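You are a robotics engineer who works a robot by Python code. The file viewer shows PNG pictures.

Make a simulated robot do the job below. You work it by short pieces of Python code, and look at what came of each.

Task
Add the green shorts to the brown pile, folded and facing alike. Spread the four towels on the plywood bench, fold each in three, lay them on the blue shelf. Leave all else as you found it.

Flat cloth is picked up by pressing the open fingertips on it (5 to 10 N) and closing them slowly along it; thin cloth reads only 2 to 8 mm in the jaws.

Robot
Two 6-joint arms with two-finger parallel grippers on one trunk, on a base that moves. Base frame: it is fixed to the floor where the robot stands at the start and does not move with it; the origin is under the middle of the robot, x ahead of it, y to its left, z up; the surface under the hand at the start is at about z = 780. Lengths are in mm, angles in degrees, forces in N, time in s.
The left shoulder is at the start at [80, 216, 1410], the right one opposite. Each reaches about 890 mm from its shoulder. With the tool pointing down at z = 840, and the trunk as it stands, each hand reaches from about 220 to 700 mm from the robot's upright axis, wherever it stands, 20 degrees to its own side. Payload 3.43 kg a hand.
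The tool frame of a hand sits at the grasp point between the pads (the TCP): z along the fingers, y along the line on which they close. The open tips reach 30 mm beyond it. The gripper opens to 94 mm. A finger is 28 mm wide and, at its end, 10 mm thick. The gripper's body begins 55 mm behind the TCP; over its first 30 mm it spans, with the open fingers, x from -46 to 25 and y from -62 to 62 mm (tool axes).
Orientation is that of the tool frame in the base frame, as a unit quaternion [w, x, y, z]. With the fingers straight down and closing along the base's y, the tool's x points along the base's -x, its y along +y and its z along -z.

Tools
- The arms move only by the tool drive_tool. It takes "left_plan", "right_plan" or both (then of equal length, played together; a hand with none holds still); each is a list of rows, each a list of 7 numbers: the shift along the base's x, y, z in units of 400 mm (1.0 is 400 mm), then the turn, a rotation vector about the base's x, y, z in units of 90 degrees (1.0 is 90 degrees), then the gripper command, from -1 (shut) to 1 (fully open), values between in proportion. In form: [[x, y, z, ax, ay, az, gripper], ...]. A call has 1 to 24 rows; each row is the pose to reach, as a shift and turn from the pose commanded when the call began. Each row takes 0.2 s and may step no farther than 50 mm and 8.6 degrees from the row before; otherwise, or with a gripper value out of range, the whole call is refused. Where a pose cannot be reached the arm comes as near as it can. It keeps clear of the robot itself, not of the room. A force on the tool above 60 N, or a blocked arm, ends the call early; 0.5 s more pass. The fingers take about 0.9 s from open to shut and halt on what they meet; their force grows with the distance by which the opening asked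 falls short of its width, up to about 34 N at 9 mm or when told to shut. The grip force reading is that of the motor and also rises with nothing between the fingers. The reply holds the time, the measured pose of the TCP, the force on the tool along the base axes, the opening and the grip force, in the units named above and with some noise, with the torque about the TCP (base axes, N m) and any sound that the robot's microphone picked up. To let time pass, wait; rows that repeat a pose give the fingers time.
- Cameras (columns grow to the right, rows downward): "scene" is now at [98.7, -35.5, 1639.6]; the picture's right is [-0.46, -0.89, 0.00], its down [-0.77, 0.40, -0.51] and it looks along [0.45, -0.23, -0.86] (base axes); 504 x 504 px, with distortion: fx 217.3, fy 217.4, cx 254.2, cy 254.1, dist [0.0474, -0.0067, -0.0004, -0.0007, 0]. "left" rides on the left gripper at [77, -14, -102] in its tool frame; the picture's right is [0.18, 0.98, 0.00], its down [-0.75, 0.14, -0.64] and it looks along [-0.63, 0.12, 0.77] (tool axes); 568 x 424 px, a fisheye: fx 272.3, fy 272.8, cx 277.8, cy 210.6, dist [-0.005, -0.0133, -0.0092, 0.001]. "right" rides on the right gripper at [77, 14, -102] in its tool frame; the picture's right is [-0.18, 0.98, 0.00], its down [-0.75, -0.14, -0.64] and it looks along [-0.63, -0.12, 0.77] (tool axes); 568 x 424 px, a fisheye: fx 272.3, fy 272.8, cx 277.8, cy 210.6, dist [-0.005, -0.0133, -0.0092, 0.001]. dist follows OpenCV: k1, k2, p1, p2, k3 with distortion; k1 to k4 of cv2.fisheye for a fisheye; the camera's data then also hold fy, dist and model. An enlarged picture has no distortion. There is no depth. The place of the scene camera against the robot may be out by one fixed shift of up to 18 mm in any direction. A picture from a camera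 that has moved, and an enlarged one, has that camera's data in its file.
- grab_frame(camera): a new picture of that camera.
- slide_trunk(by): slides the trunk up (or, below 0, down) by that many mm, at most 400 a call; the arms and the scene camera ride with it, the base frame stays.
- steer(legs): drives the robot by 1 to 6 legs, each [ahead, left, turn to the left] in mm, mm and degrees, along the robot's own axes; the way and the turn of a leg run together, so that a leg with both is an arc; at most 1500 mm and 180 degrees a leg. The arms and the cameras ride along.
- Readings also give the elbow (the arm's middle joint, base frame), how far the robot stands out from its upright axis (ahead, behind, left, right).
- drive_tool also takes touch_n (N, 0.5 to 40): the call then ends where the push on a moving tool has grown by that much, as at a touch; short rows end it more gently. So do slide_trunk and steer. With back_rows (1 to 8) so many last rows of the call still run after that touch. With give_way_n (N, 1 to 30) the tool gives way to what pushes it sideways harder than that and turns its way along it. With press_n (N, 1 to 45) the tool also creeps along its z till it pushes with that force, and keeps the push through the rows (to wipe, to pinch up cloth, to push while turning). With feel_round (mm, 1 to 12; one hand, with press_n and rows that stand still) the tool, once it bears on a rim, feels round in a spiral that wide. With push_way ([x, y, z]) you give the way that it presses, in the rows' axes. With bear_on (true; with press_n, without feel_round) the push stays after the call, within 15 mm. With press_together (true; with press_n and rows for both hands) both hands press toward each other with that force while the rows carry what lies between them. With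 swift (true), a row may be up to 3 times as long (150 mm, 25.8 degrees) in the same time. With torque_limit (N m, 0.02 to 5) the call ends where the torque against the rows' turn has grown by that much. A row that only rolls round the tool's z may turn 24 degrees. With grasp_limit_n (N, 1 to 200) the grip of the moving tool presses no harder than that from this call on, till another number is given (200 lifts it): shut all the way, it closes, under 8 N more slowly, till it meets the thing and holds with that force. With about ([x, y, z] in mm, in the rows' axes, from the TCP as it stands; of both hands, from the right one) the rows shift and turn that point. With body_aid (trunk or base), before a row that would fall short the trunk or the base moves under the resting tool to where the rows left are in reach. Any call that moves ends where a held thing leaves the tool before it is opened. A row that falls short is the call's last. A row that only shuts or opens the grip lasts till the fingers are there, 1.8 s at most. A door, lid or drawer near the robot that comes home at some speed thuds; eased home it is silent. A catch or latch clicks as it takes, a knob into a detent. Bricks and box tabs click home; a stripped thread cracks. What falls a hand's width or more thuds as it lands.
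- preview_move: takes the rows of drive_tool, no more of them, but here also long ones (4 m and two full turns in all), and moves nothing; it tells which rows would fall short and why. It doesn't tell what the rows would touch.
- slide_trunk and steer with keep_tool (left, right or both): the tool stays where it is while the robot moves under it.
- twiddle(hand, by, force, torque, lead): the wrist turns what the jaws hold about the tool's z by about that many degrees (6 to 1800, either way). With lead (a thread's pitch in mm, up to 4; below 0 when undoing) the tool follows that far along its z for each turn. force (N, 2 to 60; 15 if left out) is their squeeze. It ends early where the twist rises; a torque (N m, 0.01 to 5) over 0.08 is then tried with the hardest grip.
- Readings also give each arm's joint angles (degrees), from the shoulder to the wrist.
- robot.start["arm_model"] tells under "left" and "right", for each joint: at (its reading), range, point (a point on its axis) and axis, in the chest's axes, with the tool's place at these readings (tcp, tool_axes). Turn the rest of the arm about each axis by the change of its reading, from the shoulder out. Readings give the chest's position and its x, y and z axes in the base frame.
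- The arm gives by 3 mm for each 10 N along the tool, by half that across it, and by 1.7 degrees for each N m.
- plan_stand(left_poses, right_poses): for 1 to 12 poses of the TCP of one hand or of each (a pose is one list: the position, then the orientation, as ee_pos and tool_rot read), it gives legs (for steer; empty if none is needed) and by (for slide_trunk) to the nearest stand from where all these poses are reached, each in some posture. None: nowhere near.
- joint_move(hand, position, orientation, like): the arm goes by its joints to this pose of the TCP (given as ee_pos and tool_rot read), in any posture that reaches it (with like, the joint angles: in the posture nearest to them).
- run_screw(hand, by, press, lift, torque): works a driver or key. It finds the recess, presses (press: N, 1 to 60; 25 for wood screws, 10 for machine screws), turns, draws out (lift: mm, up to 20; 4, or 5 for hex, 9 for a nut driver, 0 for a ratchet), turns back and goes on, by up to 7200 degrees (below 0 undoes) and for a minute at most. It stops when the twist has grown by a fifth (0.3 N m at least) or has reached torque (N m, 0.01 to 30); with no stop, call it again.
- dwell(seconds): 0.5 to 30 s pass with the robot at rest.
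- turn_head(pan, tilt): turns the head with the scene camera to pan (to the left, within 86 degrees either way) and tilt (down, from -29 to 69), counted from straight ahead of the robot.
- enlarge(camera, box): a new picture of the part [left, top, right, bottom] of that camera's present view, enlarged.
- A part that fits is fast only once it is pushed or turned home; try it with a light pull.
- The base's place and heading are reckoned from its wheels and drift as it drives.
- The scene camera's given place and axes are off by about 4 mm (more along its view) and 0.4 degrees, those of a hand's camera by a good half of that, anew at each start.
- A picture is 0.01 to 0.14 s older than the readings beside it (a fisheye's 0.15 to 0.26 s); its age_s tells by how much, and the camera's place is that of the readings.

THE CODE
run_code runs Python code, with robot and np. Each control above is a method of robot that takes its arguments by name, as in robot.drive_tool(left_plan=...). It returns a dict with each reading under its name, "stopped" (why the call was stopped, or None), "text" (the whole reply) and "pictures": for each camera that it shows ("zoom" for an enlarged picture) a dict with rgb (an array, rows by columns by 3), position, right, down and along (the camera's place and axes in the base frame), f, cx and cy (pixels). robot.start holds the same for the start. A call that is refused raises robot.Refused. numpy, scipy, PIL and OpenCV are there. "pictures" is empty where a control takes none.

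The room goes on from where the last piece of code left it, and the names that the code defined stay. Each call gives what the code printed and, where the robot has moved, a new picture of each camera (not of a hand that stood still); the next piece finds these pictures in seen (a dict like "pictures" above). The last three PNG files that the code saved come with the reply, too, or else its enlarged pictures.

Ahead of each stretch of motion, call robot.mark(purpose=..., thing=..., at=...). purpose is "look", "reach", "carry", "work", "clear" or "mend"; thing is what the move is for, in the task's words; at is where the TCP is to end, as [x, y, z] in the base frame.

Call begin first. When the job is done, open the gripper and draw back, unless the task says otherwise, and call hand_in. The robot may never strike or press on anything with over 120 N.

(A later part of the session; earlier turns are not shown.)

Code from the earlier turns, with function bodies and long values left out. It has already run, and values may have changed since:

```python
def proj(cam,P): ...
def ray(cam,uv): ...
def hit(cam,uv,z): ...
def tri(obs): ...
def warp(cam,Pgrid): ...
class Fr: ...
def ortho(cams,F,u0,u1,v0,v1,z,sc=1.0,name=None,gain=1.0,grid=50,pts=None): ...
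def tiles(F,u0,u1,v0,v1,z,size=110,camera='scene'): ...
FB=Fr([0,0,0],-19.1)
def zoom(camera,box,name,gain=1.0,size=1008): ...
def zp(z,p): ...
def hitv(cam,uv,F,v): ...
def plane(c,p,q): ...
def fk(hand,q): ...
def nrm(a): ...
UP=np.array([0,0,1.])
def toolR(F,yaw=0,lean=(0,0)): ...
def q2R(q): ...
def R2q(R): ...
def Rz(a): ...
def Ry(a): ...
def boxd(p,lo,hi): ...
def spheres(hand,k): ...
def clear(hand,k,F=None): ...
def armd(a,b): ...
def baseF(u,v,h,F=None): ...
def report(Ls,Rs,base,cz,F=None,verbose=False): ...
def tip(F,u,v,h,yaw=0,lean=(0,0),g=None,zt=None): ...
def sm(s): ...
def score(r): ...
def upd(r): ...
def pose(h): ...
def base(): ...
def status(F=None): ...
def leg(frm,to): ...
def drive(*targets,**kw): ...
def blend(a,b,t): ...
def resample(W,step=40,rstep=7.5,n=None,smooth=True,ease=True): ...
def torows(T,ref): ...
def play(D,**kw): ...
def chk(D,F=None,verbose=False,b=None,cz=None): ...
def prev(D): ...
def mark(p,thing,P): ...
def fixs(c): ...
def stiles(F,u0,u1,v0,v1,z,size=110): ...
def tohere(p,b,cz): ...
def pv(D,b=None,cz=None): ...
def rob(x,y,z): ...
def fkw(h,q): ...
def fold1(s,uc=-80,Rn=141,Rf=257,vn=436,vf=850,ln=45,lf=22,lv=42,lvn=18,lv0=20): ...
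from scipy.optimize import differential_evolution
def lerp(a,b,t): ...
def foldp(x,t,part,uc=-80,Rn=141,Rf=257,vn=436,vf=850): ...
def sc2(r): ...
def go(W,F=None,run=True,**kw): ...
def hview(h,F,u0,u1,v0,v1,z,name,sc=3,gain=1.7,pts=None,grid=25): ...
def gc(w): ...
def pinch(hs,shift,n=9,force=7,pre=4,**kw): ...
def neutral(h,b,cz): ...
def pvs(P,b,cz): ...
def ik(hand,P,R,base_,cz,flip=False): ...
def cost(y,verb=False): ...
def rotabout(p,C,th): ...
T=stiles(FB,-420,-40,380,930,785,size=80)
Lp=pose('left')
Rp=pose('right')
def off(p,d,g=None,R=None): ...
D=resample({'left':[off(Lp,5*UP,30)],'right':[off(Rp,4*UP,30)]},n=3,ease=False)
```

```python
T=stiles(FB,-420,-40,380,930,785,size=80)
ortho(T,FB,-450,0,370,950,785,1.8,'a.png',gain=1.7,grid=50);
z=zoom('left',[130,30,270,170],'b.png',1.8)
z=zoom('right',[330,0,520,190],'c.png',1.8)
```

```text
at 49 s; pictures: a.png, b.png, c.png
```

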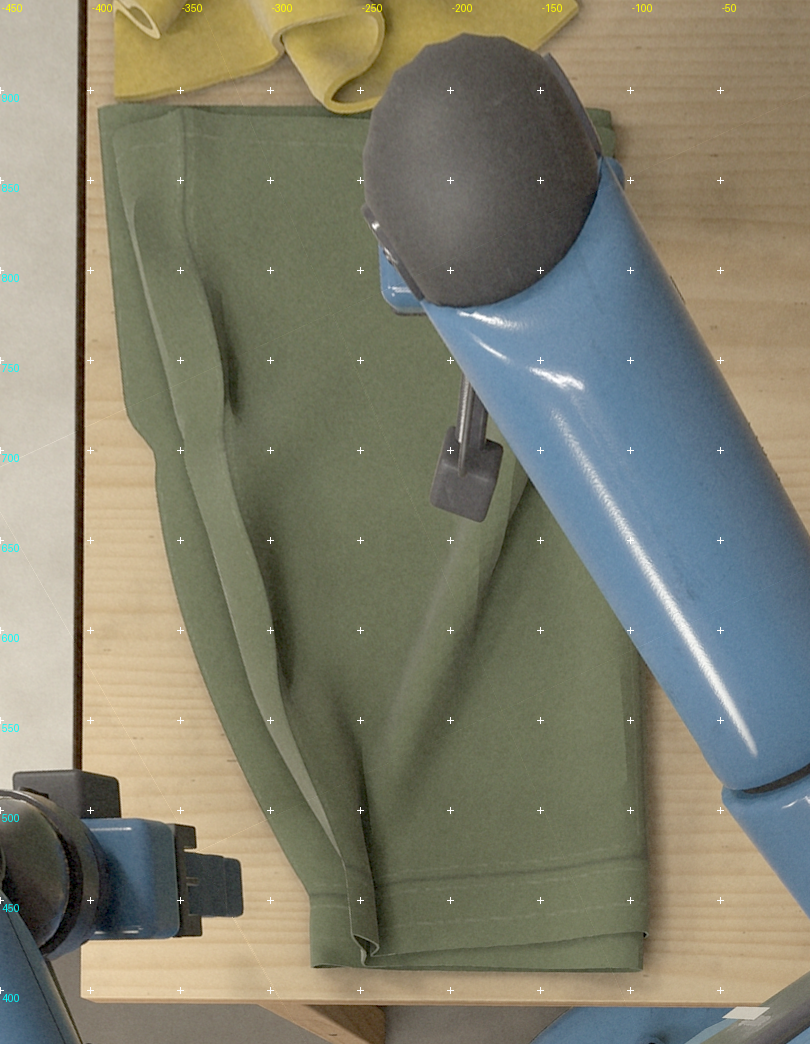

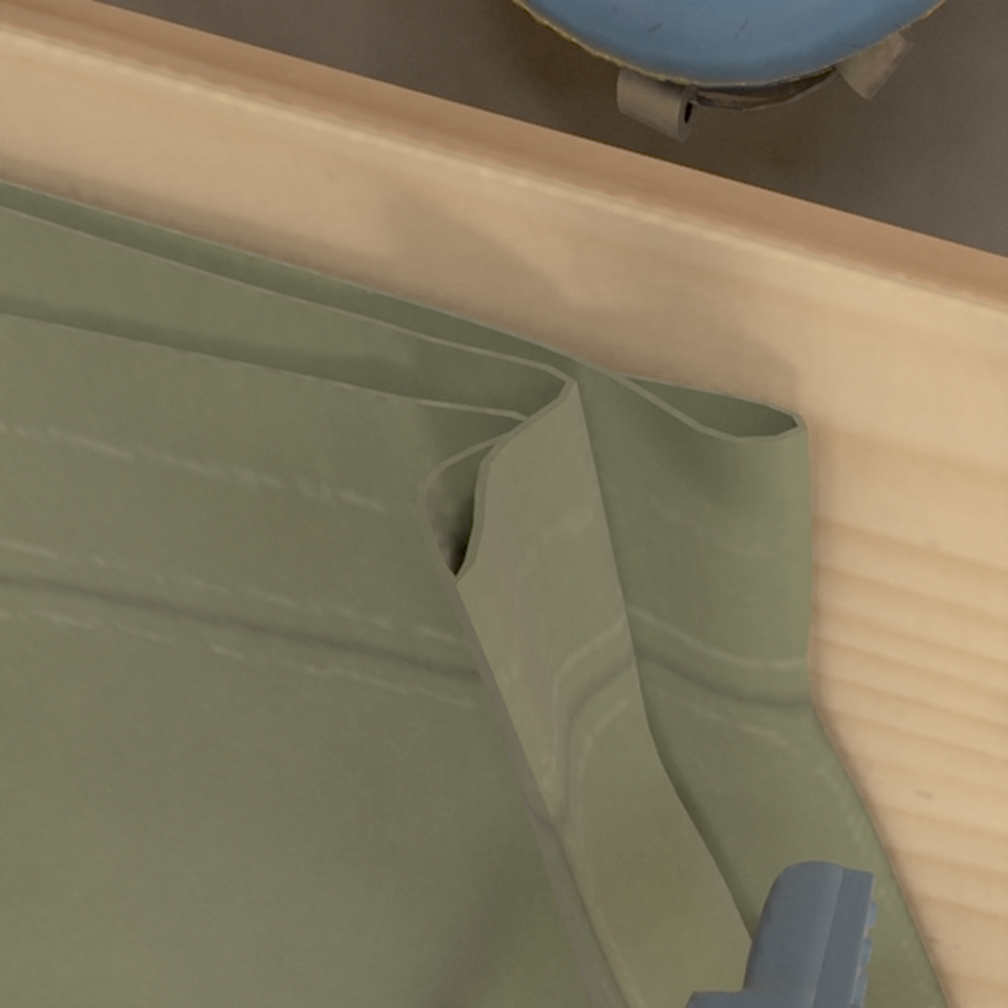

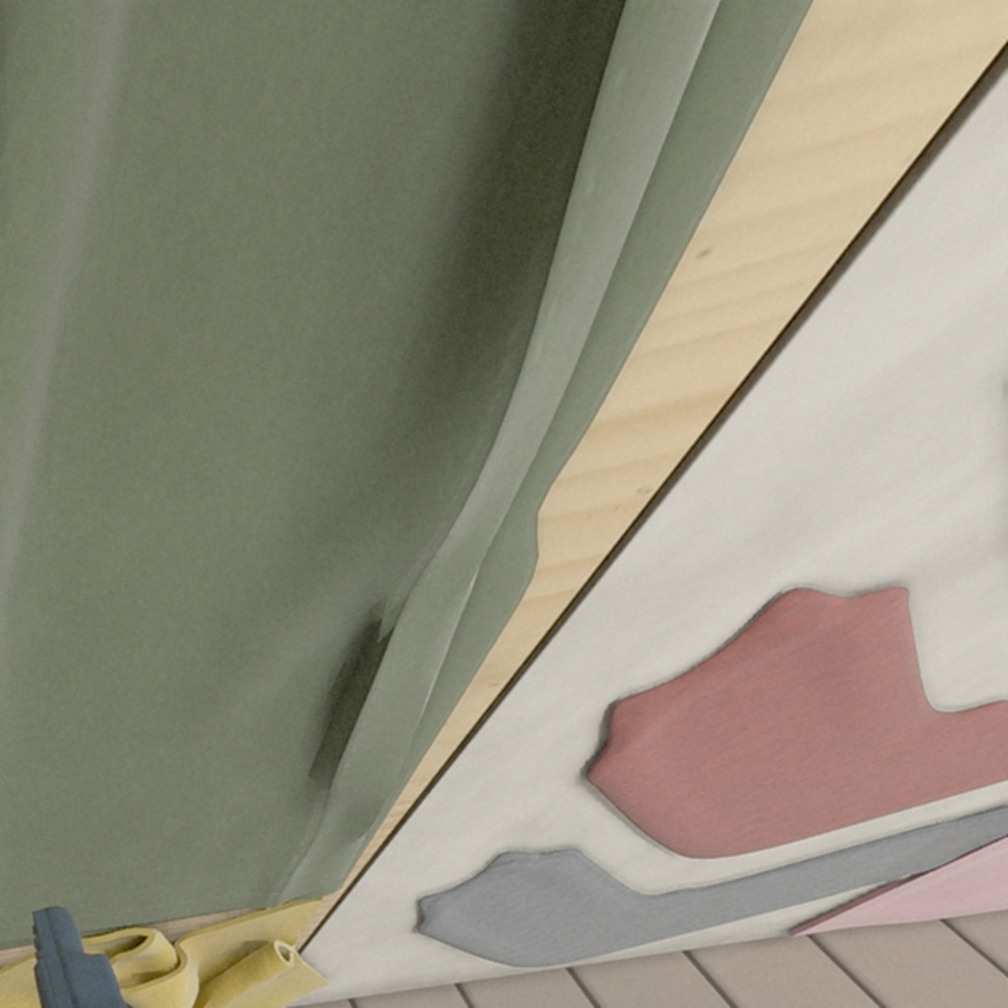

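```python
mark('reach','green shorts',FB.w(-270,620,820))
drive(baseF(-225,140,0));status()
upd(robot.turn_head(pan=0,tilt=58))
T=stiles(FB,-420,-40,380,930,785,size=80)
ortho(T,FB,-450,0,370,950,785,1.8,'a.png',gain=1.7,grid=50);
hview('left',FB,-450,0,370,950,785,'b.png',sc=1.8,grid=50);
```

```text
t 51.4 base [-223.  141. 1368.] h -0.1
left tip [-199.5  503.4  852.6] lean [14. -1.] w 39.7 gf 0.0 F [2.7, -1.2, 0.4] q [-32, -1, 0, 112, 13, -103, -14]
right tip [120.5 548.7 912. ] lean [20. 17.] w 40.2 gf 0.0 F [-1.6, -2.6, -0.6] q [11, -10, 0, 129, -16, -98, 34]
at 53 s; pictures: scene, right, left, a.png, b.png
```

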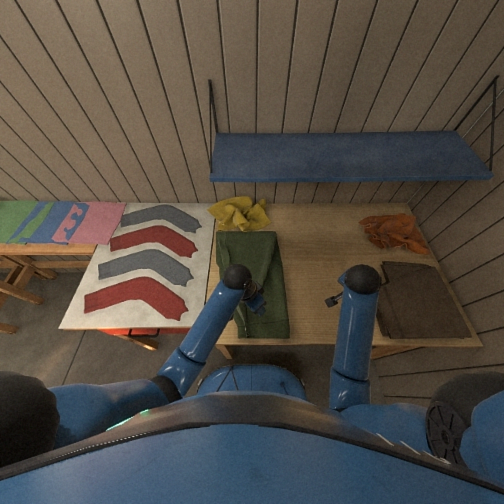

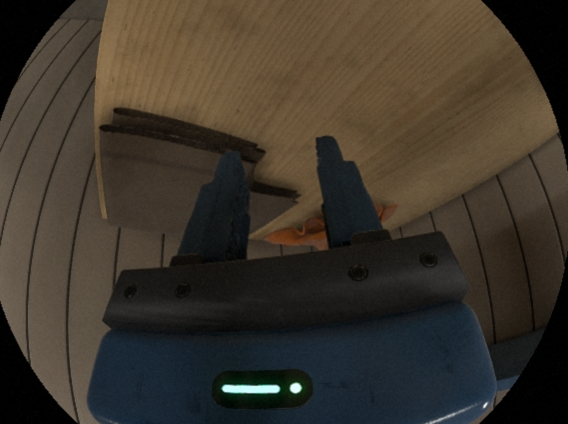

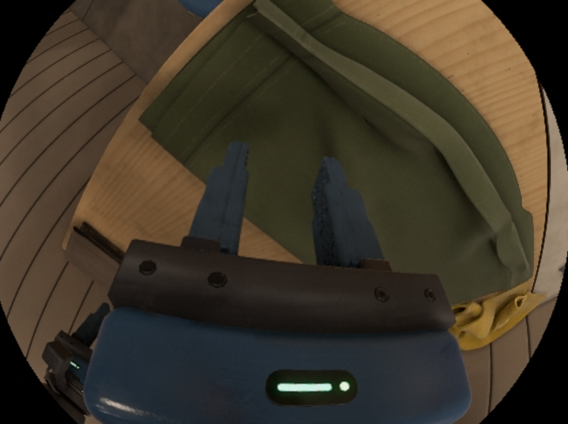

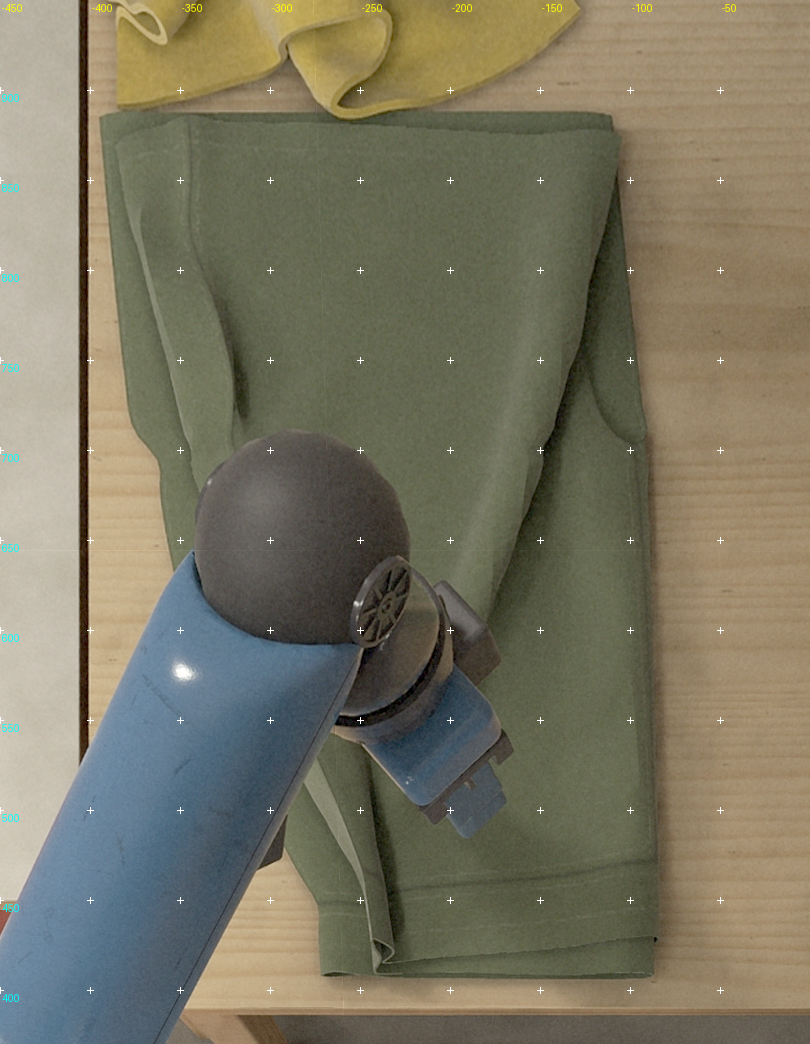

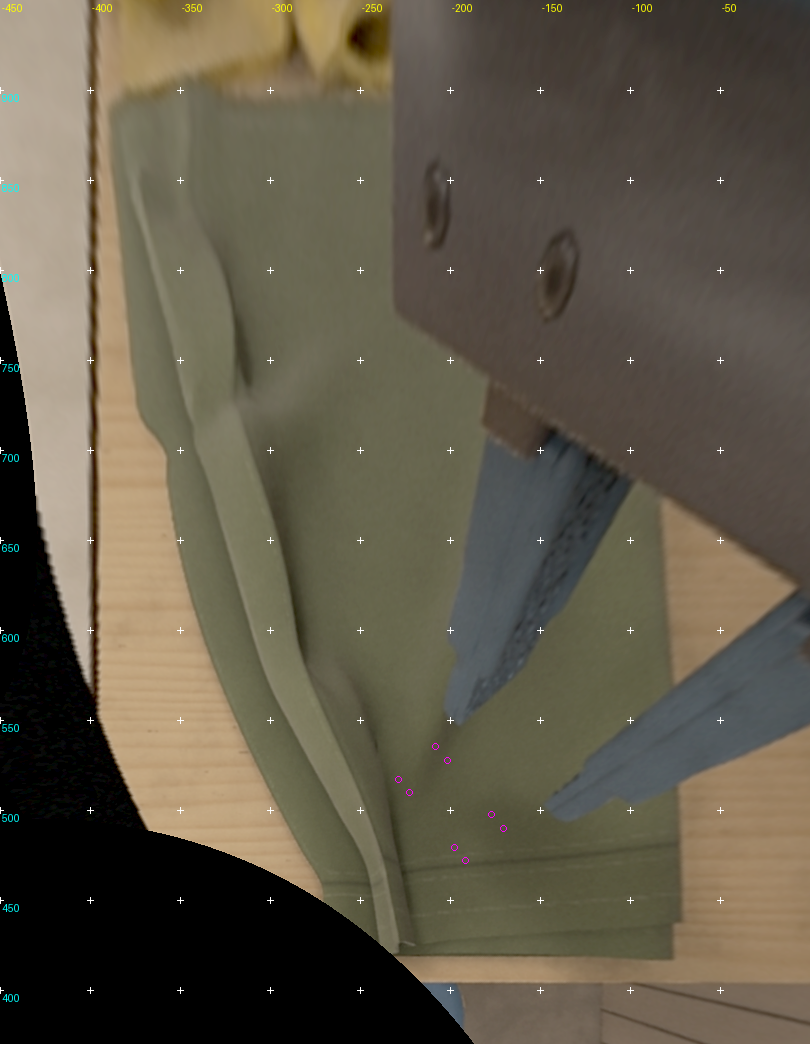

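```python
SOFF=np.array([9,-10,2.])
mark('work','green shorts',FB.w(-385,640,818))
go({'left':[tip(FB,-225,590,50,-80,(0,0),94),tip(FB,-245,636,24,-90,(0,0),94),tip(FB,-250,636,7,-90,(0,0),94)],
    'right':[tip(FB,-40,660,70,50,(5,5),66),tip(FB,-112,694,30,90,(0,0),66),tip(FB,-112,694,5,90,(0,0),66)]},step=35);status()
go({'left':[tip(FB,-300,636,6,-90),tip(FB,-375,640,5,-90),tip(FB,-390,650,12,-90),tip(FB,-385,680,50,-90,g=80)]},step=16);status()
T=stiles(FB,-420,-40,380,930,785,size=80)
ortho(T,FB,-450,0,370,950,785,1.8,'a.png',gain=1.7,grid=50);
```

```text
rows 21 L [  9. 113. 168. 369.  89.] R [ 12.  88. 115. 311.  87.] arms 44.0
t 57.4 base [-223.  141. 1368.] h -0.1
left tip [-250.2  635.5  789. ] lean [-0. -0.] w 91.5 gf 0.2 F [-2.3, 1.0, 1.1] q [-24, 16, 0, 80, 0, -96, -66]
right tip [-112.5  693.9  787.9] lean [0. 0.] w 66.1 gf 0.0 F [-1.0, 2.2, 1.5] q [-13, 21, 0, 72, 0, -93, -77]
rows 13 L [ 12. 115. 116. 325.  87.] R [ 22.  89. 122. 311.  88.] arms 54.0
t 60.5 base [-223.  141. 1368.] h -0.1
left tip [-385.   680.4  831.5] lean [ 0. -0.] w 79.5 gf 0.1 F [-2.5, -0.4, -1.2] q [-6, 18, 0, 85, 0, -103, -83]
right tip [-112.5  693.7  787.8] lean [ 0. -0.] w 66.1 gf 0.1 F [-0.9, 2.3, 1.5] q [-13, 21, 0, 72, 0, -93, -77]
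at 60 s; pictures: scene, right, left, a.png
```

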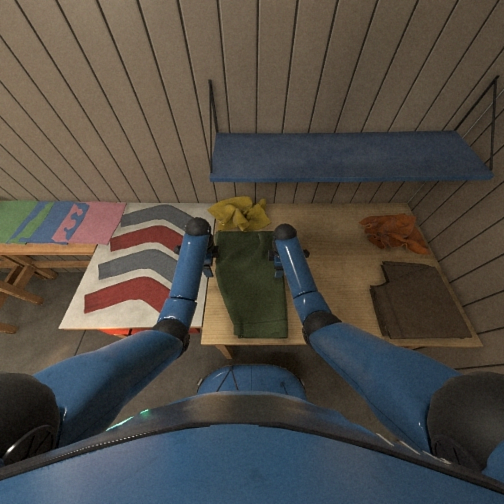

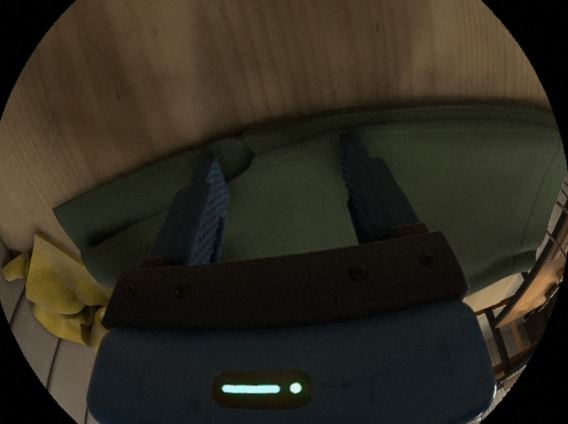

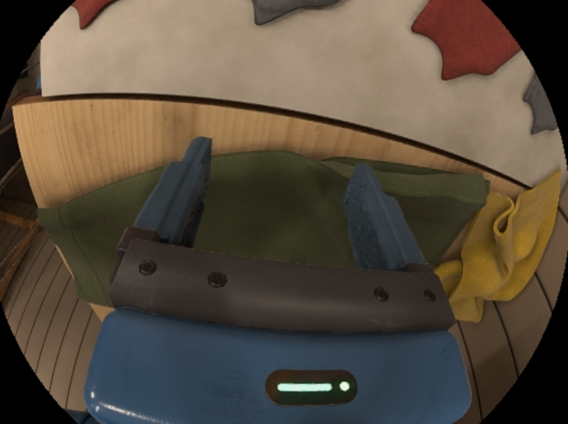

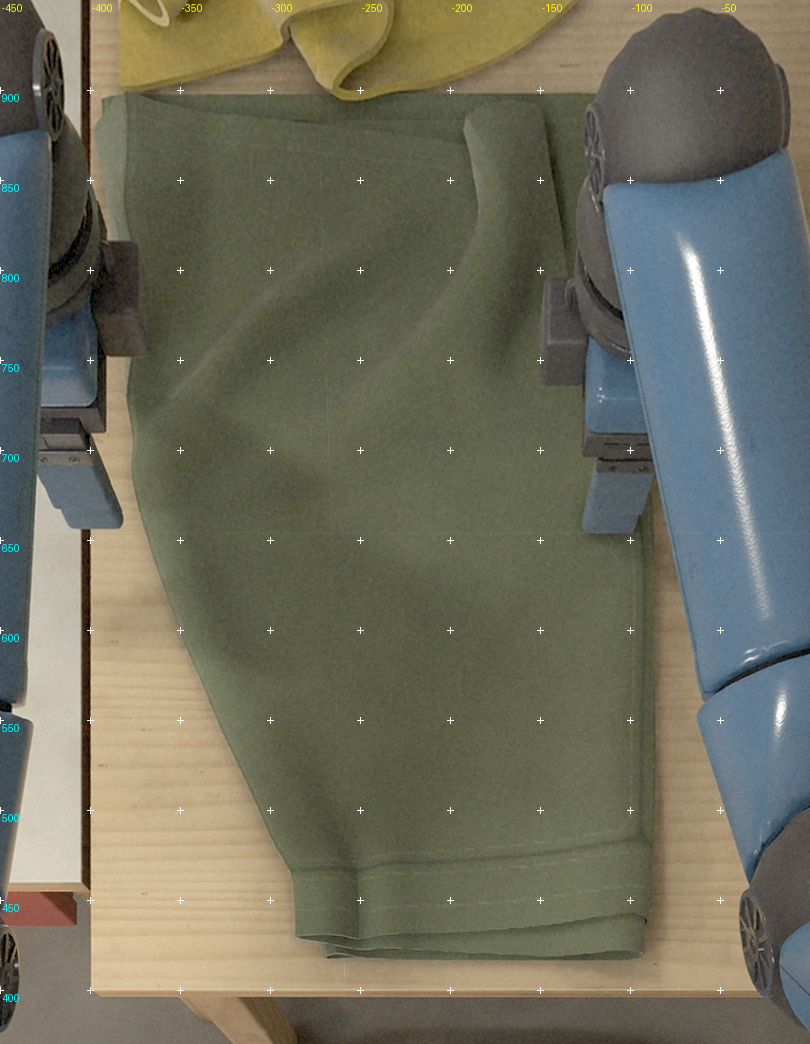

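```python
mark('reach','green shorts',FB.w(-320,694,816))
go({'left':[tip(FB,-330,694,40,-90,g=66),tip(FB,-322,694,6,-90,g=66)]},step=25);status()
r=pinch(['left','right'],{},n=11,force=8);status();print(r['text'][:200])
T=stiles(FB,-420,-40,380,930,785,size=80)
ortho(T,FB,-450,0,370,950,785,1.8,'a.png',gain=1.7,grid=50);
z=zoom('left',[170,60,390,260],'b.png',2.0)
z=zoom('right',[170,60,390,260],'c.png',2.2)
```

```text
rows 5 L [ 13.  87. 108. 311.  88.] R [ 22.  89. 122. 311.  88.] arms 117.0
t 62.3 base [-223.  141. 1368.] h -0.1
left tip [-321.8  693.3  788.2] lean [-0.  0.] w 64.6 gf 0.7 F [-0.7, -2.4, 1.0] q [-14, 21, 0, 72, 0, -93, -76]
right tip [-112.4  693.7  787.8] lean [ 0. -0.] w 66.1 gf 0.0 F [-0.9, 2.3, 1.5] q [-13, 21, 0, 72, 0, -93, -77]
t 69.4 base [-223.  140. 1368.] h -0.1
left tip [-321.1  693.5  786.1] lean [0. 0.] w 8.6 gf 33.9 F [-1.9, -0.7, 6.9] q [-14, 22, 0, 71, 0, -92, -76]
right tip [-112.8  693.7  784.5] lean [-0.  0.] w 7.5 gf 31.6 F [0.0, -0.3, 8.7] q [-13, 21, 0, 71, 0, -92, -78]
time: 69.4
left_ee_pos: [760.3, 76.7, 816.1]
left_tool_rot: [0.004, 0.815, 0.58, -0.001]
left_wrist_force: [-1.9, -0.7, 6.9]
left_mean force: [-1.01, -1.19, 7.54]
left_ft_torque: [-0.09, -0.19, -0.05]
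at 69 s; pictures: scene, right, left, a.png, b.png, c.png
```

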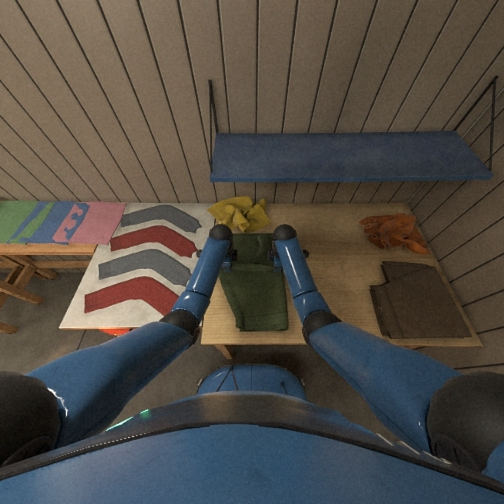

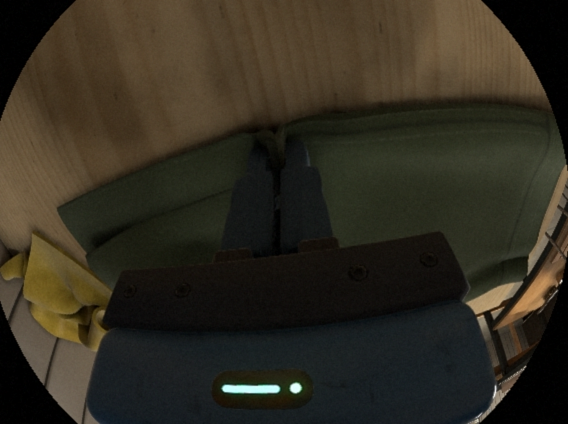

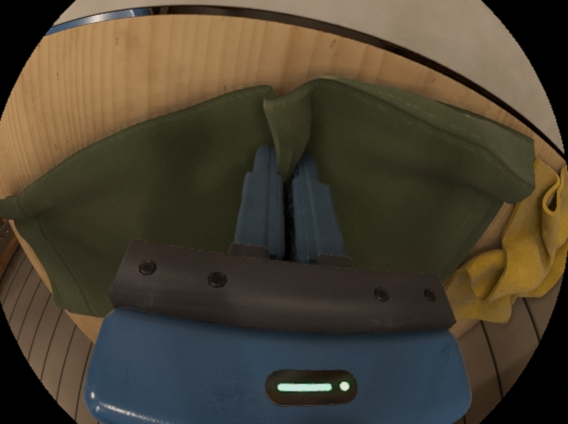

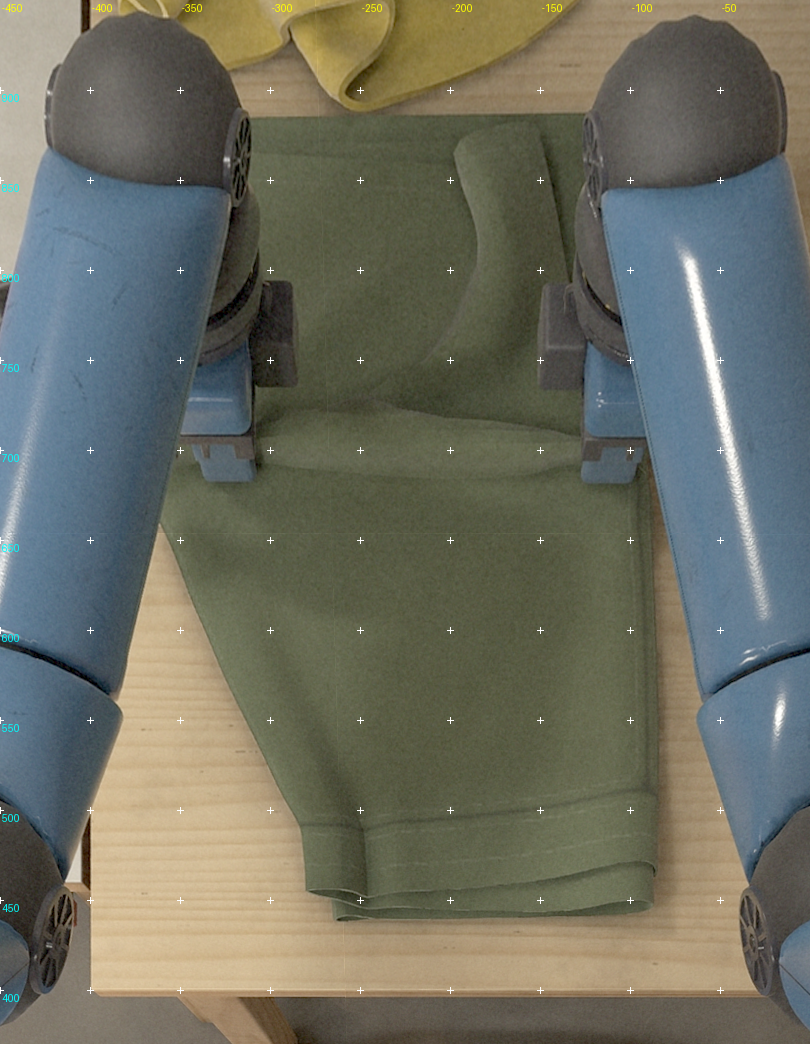

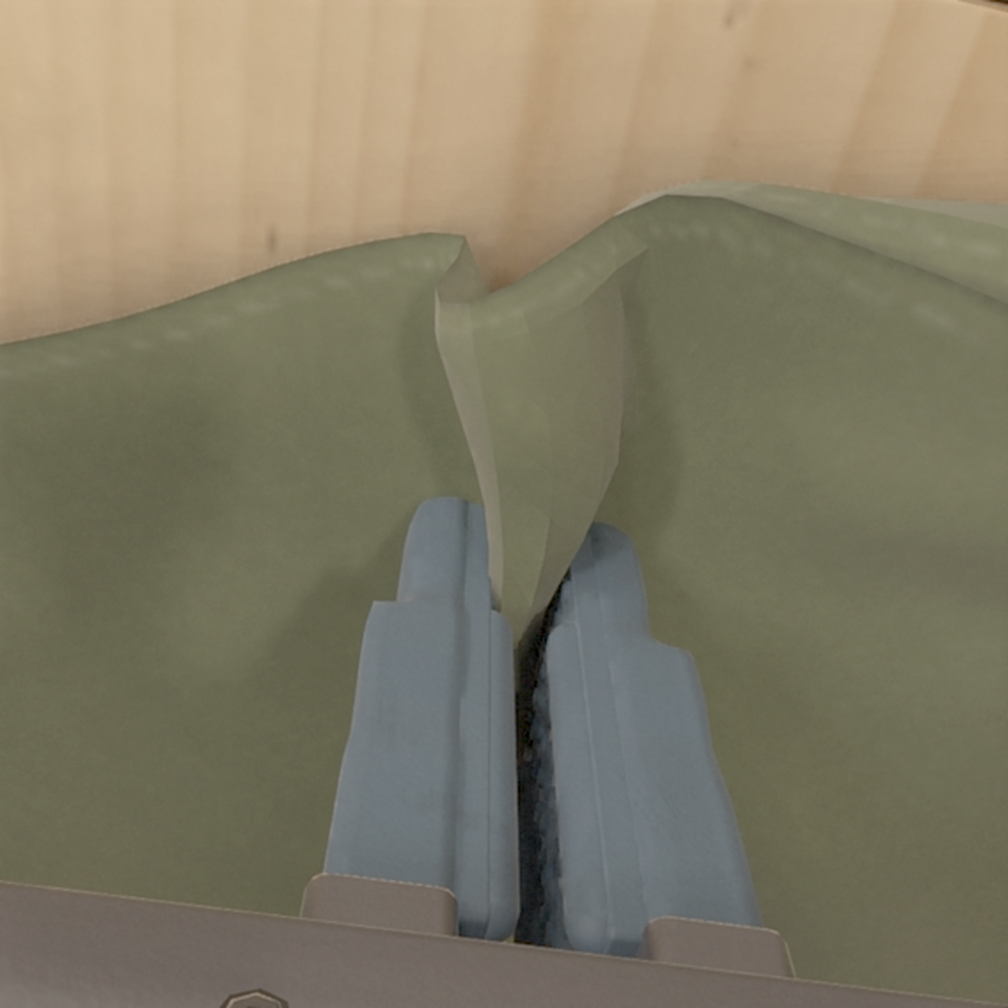

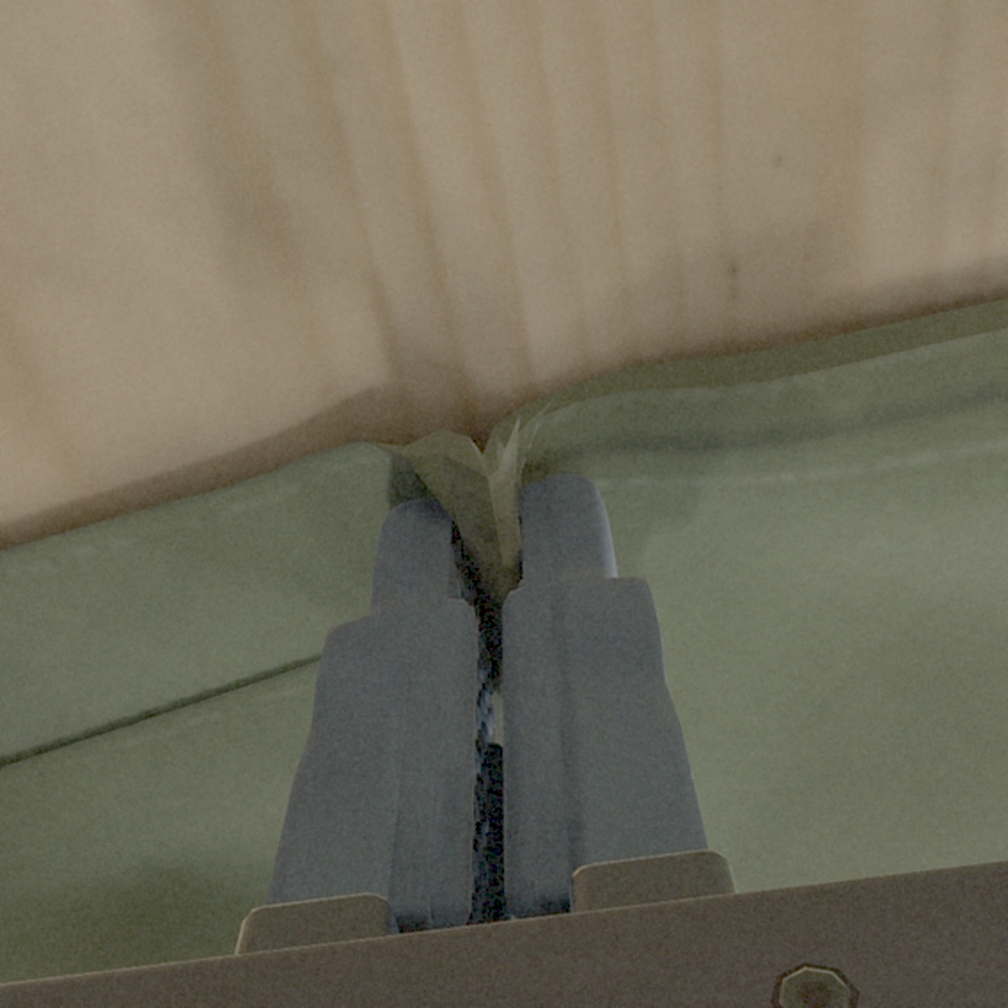

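```python
mark('carry','green shorts',FB.w(495,460,840))
go({'left':[tip(FB,-321,690,110,-90,(0,4))],'right':[tip(FB,-112,690,110,90,(0,4))]},step=20);status()
z=zoom('scene',[195,205,325,345],'a.png',1.9)
z=zoom('left',[60,20,520,260],'b.png',2.0)
z=zoom('right',[60,20,520,260],'c.png',2.2)
```

```text
rows 7 L [  7.  93. 109. 313.  94.] R [  7.  92. 109. 313.  93.] arms 117.0
t 71.1 base [-223.  142. 1368.] h -0.1
left tip [-321.2  690.4  888.5] lean [-0.  4.] w 8.3 gf 33.2 F [0.3, -2.9, -1.8] q [-15, 20, 0, 92, -1, -108, -75]
right tip [-111.3  690.2  887.8] lean [-0.  4.] w 7.4 gf 31.0 F [-0.8, 0.8, -1.4] q [-13, 20, 0, 92, -1, -108, -77]
at 71 s; pictures: scene, right, left, a.png, b.png, c.png
```

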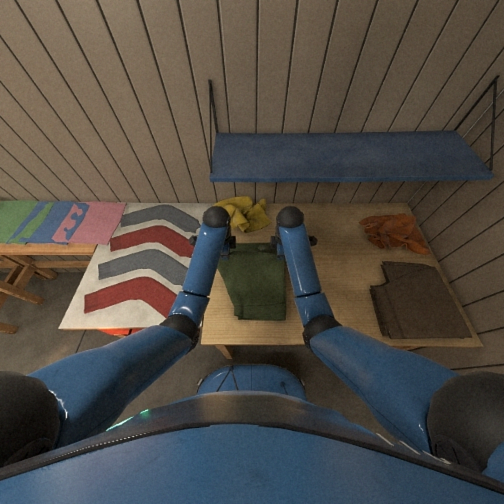

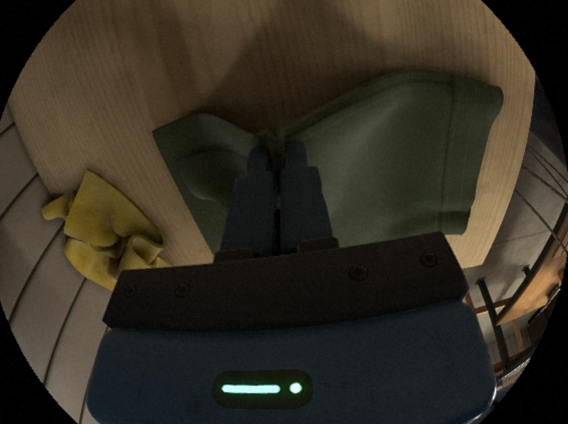

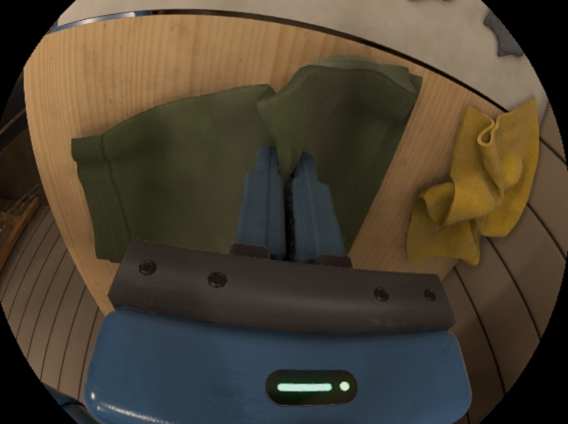

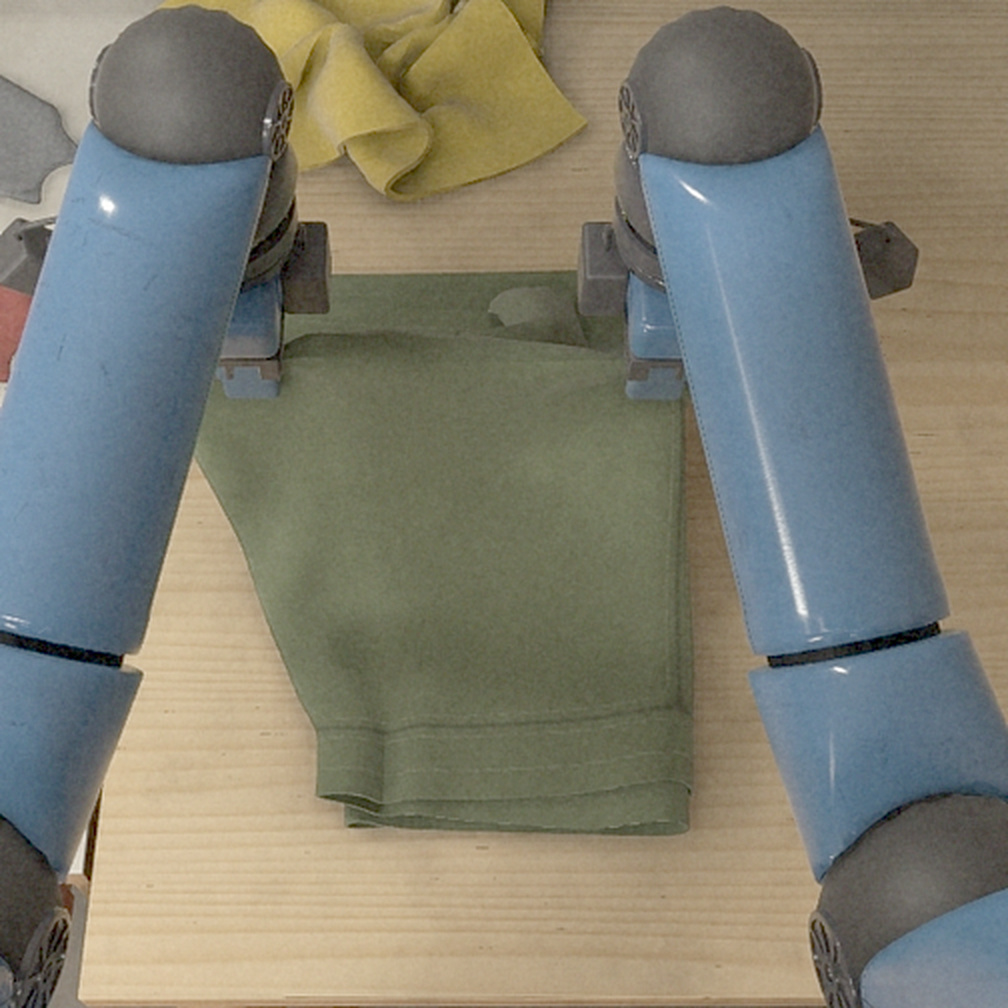

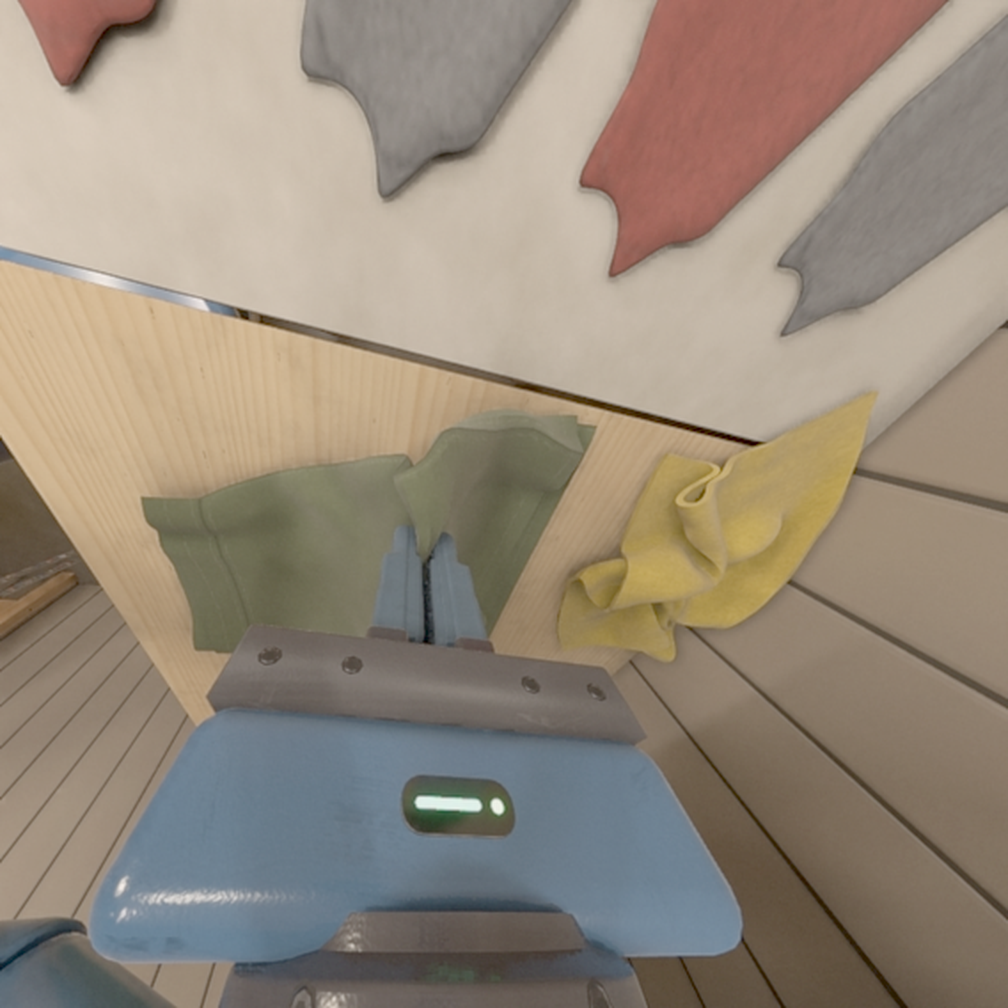

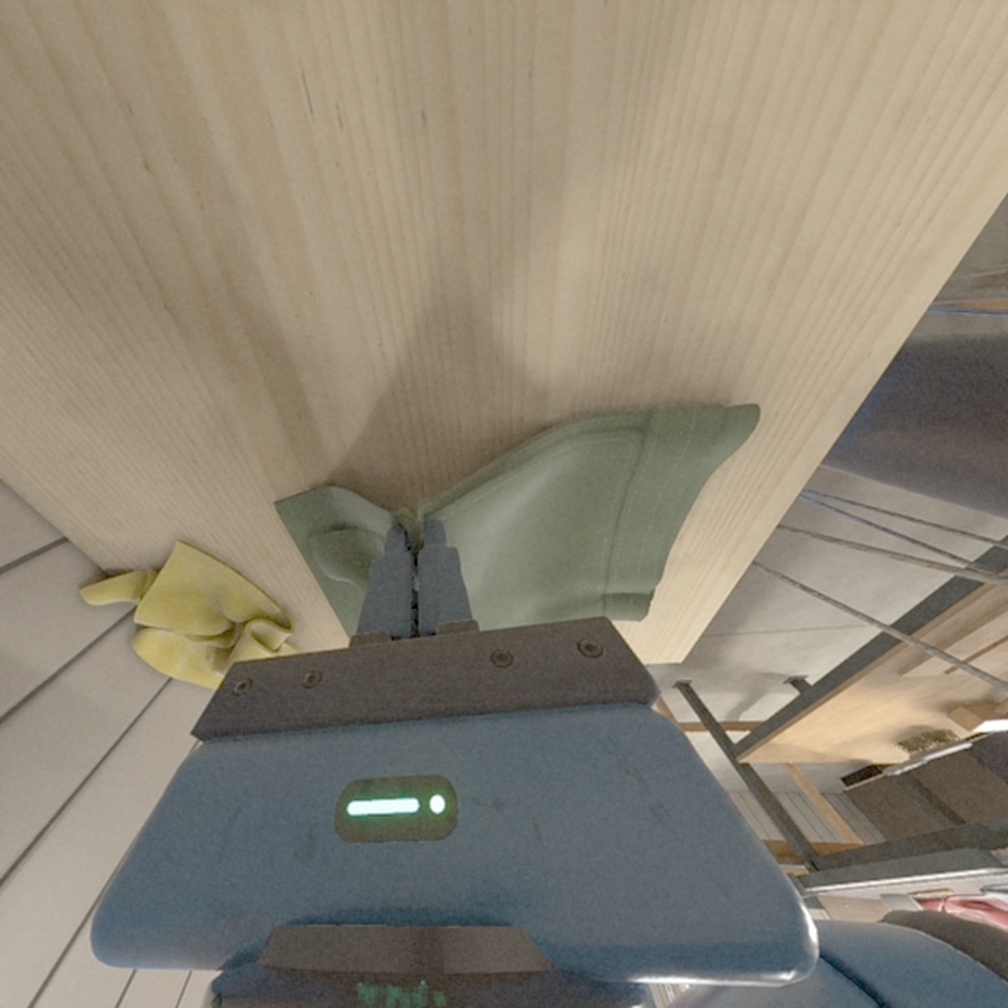

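```python
def laypath(vr=445,du=0,dv=209):
    P=[(215,292,24),(250,262,24),(300,218,22),(370,150,20),(440,82,18),(482,42,16),(497,24,15)]
    return [tip(FB,u+du,vr+dv,h,-180,(l,0)) for u,h,l in P],[tip(FB,u+du,vr,h,0,(l,0)) for u,h,l in P]
Ls,Rs=laypath();rr=[]
for cz in (1500,1450):
  for h in (-35,-45,-55,-65,-75):
    for u in (-60,-20,20,60,100,140):
      for v in (150,200):
        c=report(Ls,Rs,baseF(u,v,h),cz);rr.append((score(c),cz,h,u,v,c))
for x in sorted(rr,key=lambda x:-x[0])[:10]: print(x)
```

```text
(np.float64(-30.0), 1450, -65, -60, 200, array([ -2., -16.,  73.,  28.,  91., -10.,  13., 337.,  28.,  91.,  49.]))
(np.float64(-33.0), 1450, -65, -60, 150, array([ -2., -33.,  73.,  28.,  91.,  -7., -18., 337.,  28.,  91.,  35.]))
(np.float64(-36.0), 1500, -55, 20, 200, array([  5., -21.,  73.,  28.,  91., -12.,  43., 337.,  28.,  91.,  32.]))
(np.float64(-36.0), 1500, -65, -20, 200, array([  5., -19.,  73.,  28.,  91., -12.,  -1., 337.,  28.,  91.,  35.]))
(np.float64(-36.0), 1450, -55, -20, 150, array([ -2., -36.,  73.,  28.,  91., -12.,  31., 337.,  28.,  91.,  33.]))
(np.float64(-36.0), 1450, -65, -20, 200, array([ -4.,  13.,  73.,  28.,  91., -12.,  32., 337.,  28.,  91.,  34.]))
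(np.float64(-37.0), 1500, -65, -20, 150, array([  4., -37.,  73.,  28.,  91., -12., -32., 337.,  28.,  91.,  20.]))
(np.float64(-39.0), 1500, -55, 20, 150, array([  4., -39.,  73.,  28.,  91., -11.,  12., 337.,  28.,  91.,  19.]))
(np.float64(-39.0), 1450, -65, -20, 150, array([ -5.,  -5.,  73.,  28.,  91., -13.,  -0., 337.,  28.,  91.,  20.]))
(np.float64(-42.0), 1500, -45, 60, 200, array([  5., -24.,  73.,  28.,  91., -14.,  82., 337.,  28.,  91.,  27.]))
at 71 s; pictures: none, as the robot has not moved
```

```python
def laypath(vr=445,du=0,dv=209,l0=42,l1=18):
    P=[(225,285,0),(255,258,.08),(300,218,.25),(370,150,.5),(440,82,.77),(482,42,.93),(497,24,1)]
    return [tip(FB,u+du,vr+dv,h,-180,(l0+(l1-l0)*t,0)) for u,h,t in P],[tip(FB,u+du,vr,h,0,(l0+(l1-l0)*t,0)) for u,h,t in P]
rr=[]
for l0 in (36,44):
 Ls,Rs=laypath(l0=l0,l1=20)
 for cz in (1500,1450):
  for h in (-45,-55,-65,-75,-85):
    for u in (-80,-50,-20,10,40):
      for v in (170,210):
        c=report(Ls,Rs,baseF(u,v,h),cz);rr.append((score(c),l0,cz,h,u,v,c))
for x in sorted(rr,key=lambda x:-x[0])[:10]: print(x)
```

```text
(np.float64(-26.0), 36, 1450, -55, -50, 210, array([ 11., -26.,  73.,  38.,  84.,  -8.,  59., 337.,  38.,  84.,  69.]))
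(np.float64(-27.0), 36, 1450, -65, -80, 210, array([ 11., -17.,  73.,  38.,  84.,  -9.,  15., 337.,  38.,  84.,  67.]))
(np.float64(-30.0), 36, 1450, -55, -20, 170, array([ 10., -18.,  73.,  38.,  84., -10.,  47., 337.,  38.,  84.,  44.]))
(np.float64(-30.0), 36, 1450, -65, -80, 170, array([ 11., -30.,  73.,  38.,  84.,  -9.,  -9., 337.,  38.,  84.,  55.]))
(np.float64(-33.0), 44, 1450, -55, -50, 210, array([ 11., -26.,  73.,  38.,  84., -11.,  59., 337.,  38.,  84.,  60.]))
(np.float64(-36.0), 36, 1500, -55, -20, 210, array([ 11., -36.,  73.,  38.,  84., -12.,  37., 337.,  38.,  84.,  52.]))
(np.float64(-36.0), 36, 1450, -55, -20, 210, array([ 11.,  -4.,  73.,  38.,  84., -12.,  72., 337.,  38.,  84.,  56.]))
(np.float64(-36.0), 44, 1450, -45, -20, 210, array([ 11., -36.,  73.,  38.,  84., -12., 100., 337.,  38.,  84.,  59.]))
(np.float64(-36.0), 44, 1450, -45, 10, 170, array([ 11., -28.,  73.,  38.,  84., -12.,  87., 337.,  38.,  84.,  42.]))
(np.float64(-36.0), 44, 1450, -65, -80, 170, array([ 11., -30.,  73.,  38.,  84., -12.,  -9., 337.,  38.,  84.,  51.]))
at 71 s; pictures: none, as the robot has not moved
```

```python
Ls,Rs=laypath(l0=36,l1=20)
report(Ls,Rs,baseF(-20,210,-55),1450,verbose=True)
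print([round(ik('right',*p[:2],baseF(-20,210,-55),1450)['m']) for p in Rs])
```

```text
0 left [  18   -5    0  134   29 -104 -130] 347 [ 77. 320. 250.]
0 right [ -68   10    0  117  -45 -126  -15] 262 [337. 330. 321.]
1 left [  13   -4    0  128   25  -98 -129] 315 [ 73. 300. 250.]
1 right [ -62    7    0  115  -41 -120  -14] 256 [337. 300. 296.]
2 left [   6    0    0  117   20  -92 -126] 264 [ 74. 254. 252.]
2 right [ -54    4    0  112  -35 -112  -15] 240 [337. 254. 260.]
3 left [  -2    8    0   96   15  -81 -123] 174 [ 98. 180. 199.]
3 right [-41   4   0 102 -27 -97 -19] 196 [339. 180. 199.]
4 left [  -7   21    0   68   12  -68 -120] 79 [136. 102. 137.]
4 right [-29   8   0  86 -21 -83 -25] 134 [343. 102. 137.]
5 left [ -10   33    0   40   11  -55 -120] 20 [147.  55. 101.]
5 right [-23  13   0  72 -18 -75 -29] 91 [348.  55. 101.]
6 left [ -11   46    0   13   12  -41 -122] -4 [154.  38.  84.]
6 right [-21  16   0  66 -17 -71 -30] 72 [352.  38.  84.]
[-12, -6, 2, 15, 26, 33, 35]
at 71 s; pictures: none, as the robot has not moved
```

```python
def laypath(y,vr=445,du=0,dv=209):
    l0,l1,r0,r1,lv0,rv0=y
    P=[(232,280,0),(258,256,.08),(300,218,.25),(370,150,.5),(440,82,.77),(482,42,.93),(497,24,1)]
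    return [tip(FB,u+du,vr+dv,h,-180,(l0+(l1-l0)*t,lv0*(1-t))) for u,h,t in P],[tip(FB,u+du,vr,h,0,(r0+(r1-r0)*t,rv0*(1-t))) for u,h,t in P]
def cost(y,verb=False):
    Ls,Rs=laypath(y[4:]);i=[0,2,4,6]
    c=report([Ls[k] for k in i],[Rs[k] for k in i],baseF(*y[:3]),y[3],verbose=verb)
    if verb: print(c)
    return -sc2(c)
o=differential_evolution(cost,[(-120,100),(150,235),(-85,-30),(1380,1505),(15,45),(14,26),(15,45),(14,22),(-10,20),(-10,25)],popsize=6,maxiter=70,seed=1,polish=False,tol=0)
print(o.fun,o.x.round());cost(o.x,True)
```

```text
-21.0 [ -85.  235.  -69. 1422.   31.   25.   15.   16.    5.   25.]
0 left [  21   -4    0  140   18 -108 -122] 378 [ 89. 322. 223.]
0 right [ -49    4    0  133   -6 -108  -23] 341 [376. 292. 335.]
1 left [  12    0    0  123   13  -96 -119] 295 [ 81. 253. 224.]
1 right [ -40    6    0  119   -4 -101  -31] 273 [369. 225. 277.]
2 left [   3   17    0   77   10  -70 -115] 106 [141. 107. 133.]
2 right [-29  20   0  76  -8 -81 -41] 103 [365.  87. 147.]
3 left [   1   32    0   44   11  -53 -116] 26 [158.  47.  77.]
3 right [-26  33   0  44 -12 -66 -40] 25 [351.  30.  90.]
[  7.  26.  81.  47.  77.   7.  25. 351.  30.  90. 118.]
at 71 s; pictures: none, as the robot has not moved
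```

```python
def cost(y,verb=False):
    Ls,Rs=laypath([y[7],y[8],y[7],y[8],0,0])
    a=report([Ls[k] for k in(0,3)],[Rs[k] for k in(0,3)],baseF(*y[:3]),y[6]);c=report([Ls[k] for k in(3,6)],[Rs[k] for k in(3,6)],baseF(*y[3:6]),y[6])
    if verb: print(a,c)
    return -min(sc2(a),sc2(c))+.02*np.hypot(y[0]-y[3],y[1]-y[4])+.1*abs(y[2]-y[5])
o=differential_evolution(cost,[(-200,100),(130,210),(-85,-20),(-50,200),(130,210),(-85,-20),(1380,1505),(20,45),(16,22)],popsize=6,maxiter=70,seed=1,polish=False,tol=0)
print(o.fun,o.x.round());cost(o.x,True)
```

```text
-20.642319010071716 [-199.  185.  -63.  -37.  201.  -62. 1421.   41.   21.]
[ 22.  80.  74. 184. 194.   8. 106. 337. 184. 194.  90.] [ 32.  24. 100.  41.  82.  10.  58. 340.  41.  82.  84.]
at 71 s; pictures: none, as the robot has not moved
```

```python
_o=np.array([(255,0),(255,150),(235,230),(185,300),(0,315),(-200,300),(-290,240),(-335,140),(-335,0)],float)
_o=np.vstack([_o,_o[::-1]*[1,-1]]);OUT=np.vstack([_o[i]+(_o[i+1]-_o[i])*t for i in range(len(_o)-1) for t in np.linspace(0,1,6)])
def baseclr(b,F=None):
    F=F or FB;P=np.c_[OUT,np.zeros(len(OUT))]@Rz(b[2]).T+[b[0],b[1],0];p=F.l(P)
    from matplotlib.path import Path
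    d=min(boxd(p,(-480,418,-1),(-352,1080,1)).min(),boxd(p,(495,418,-1),(560,1080,1)).min(),(562-p[:,0]).min())
    return d
try: import matplotlib
except Exception:
    def baseclr(b,F=None):
        F=F or FB;P=np.c_[OUT,np.zeros(len(OUT))]@Rz(b[2]).T+[b[0],b[1],0];p=F.l(P)
        return min(boxd(p,(-480,418,-1),(-352,1080,1)).min(),boxd(p,(495,418,-1),(560,1080,1)).min(),(562-p[:,0]).min())
def cost(y,verb=False):
    Ls,Rs=laypath([y[7],y[8],y[9],y[8],y[10],y[11]])
    A_=baseF(*y[:3]);B_=baseF(*y[3:6])
    a=report([Ls[k] for k in(0,3)],[Rs[k] for k in(0,3)],A_,y[6]);c=report([Ls[k] for k in(3,6)],[Rs[k] for k in(3,6)],B_,y[6])
    if verb: print(a,c,baseclr(A_),baseclr(B_))
    return -min(sc2(a),sc2(c),baseclr(A_)-10,baseclr(B_)-10)+.03*np.hypot(y[0]-y[3],y[1]-y[4])+.1*abs(y[2]-y[5])
o=differential_evolution(cost,[(-150,100),(130,215),(-85,-20),(-80,200),(130,215),(-85,-20),(1380,1505),(20,45),(16,22),(15,40),(-5,15),(0,25)],popsize=6,maxiter=80,seed=1,polish=False,tol=0)
print(o.fun,o.x.round());cost(o.x,True)
```

```text
-35.125422507418605 [ -87.  171.  -54.    6.  211.  -62. 1449.   33.   22.   17.    6.   25.]
[ 17. 111.  91. 179. 198.  13. 185. 367. 164. 207. 119.] [ 33.  40. 101.  42.  82.  13.  65. 352.  42.  82. 103.] 49.23738814871585 54.096137544667556
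at 71 s; pictures: none, as the robot has not moved
```

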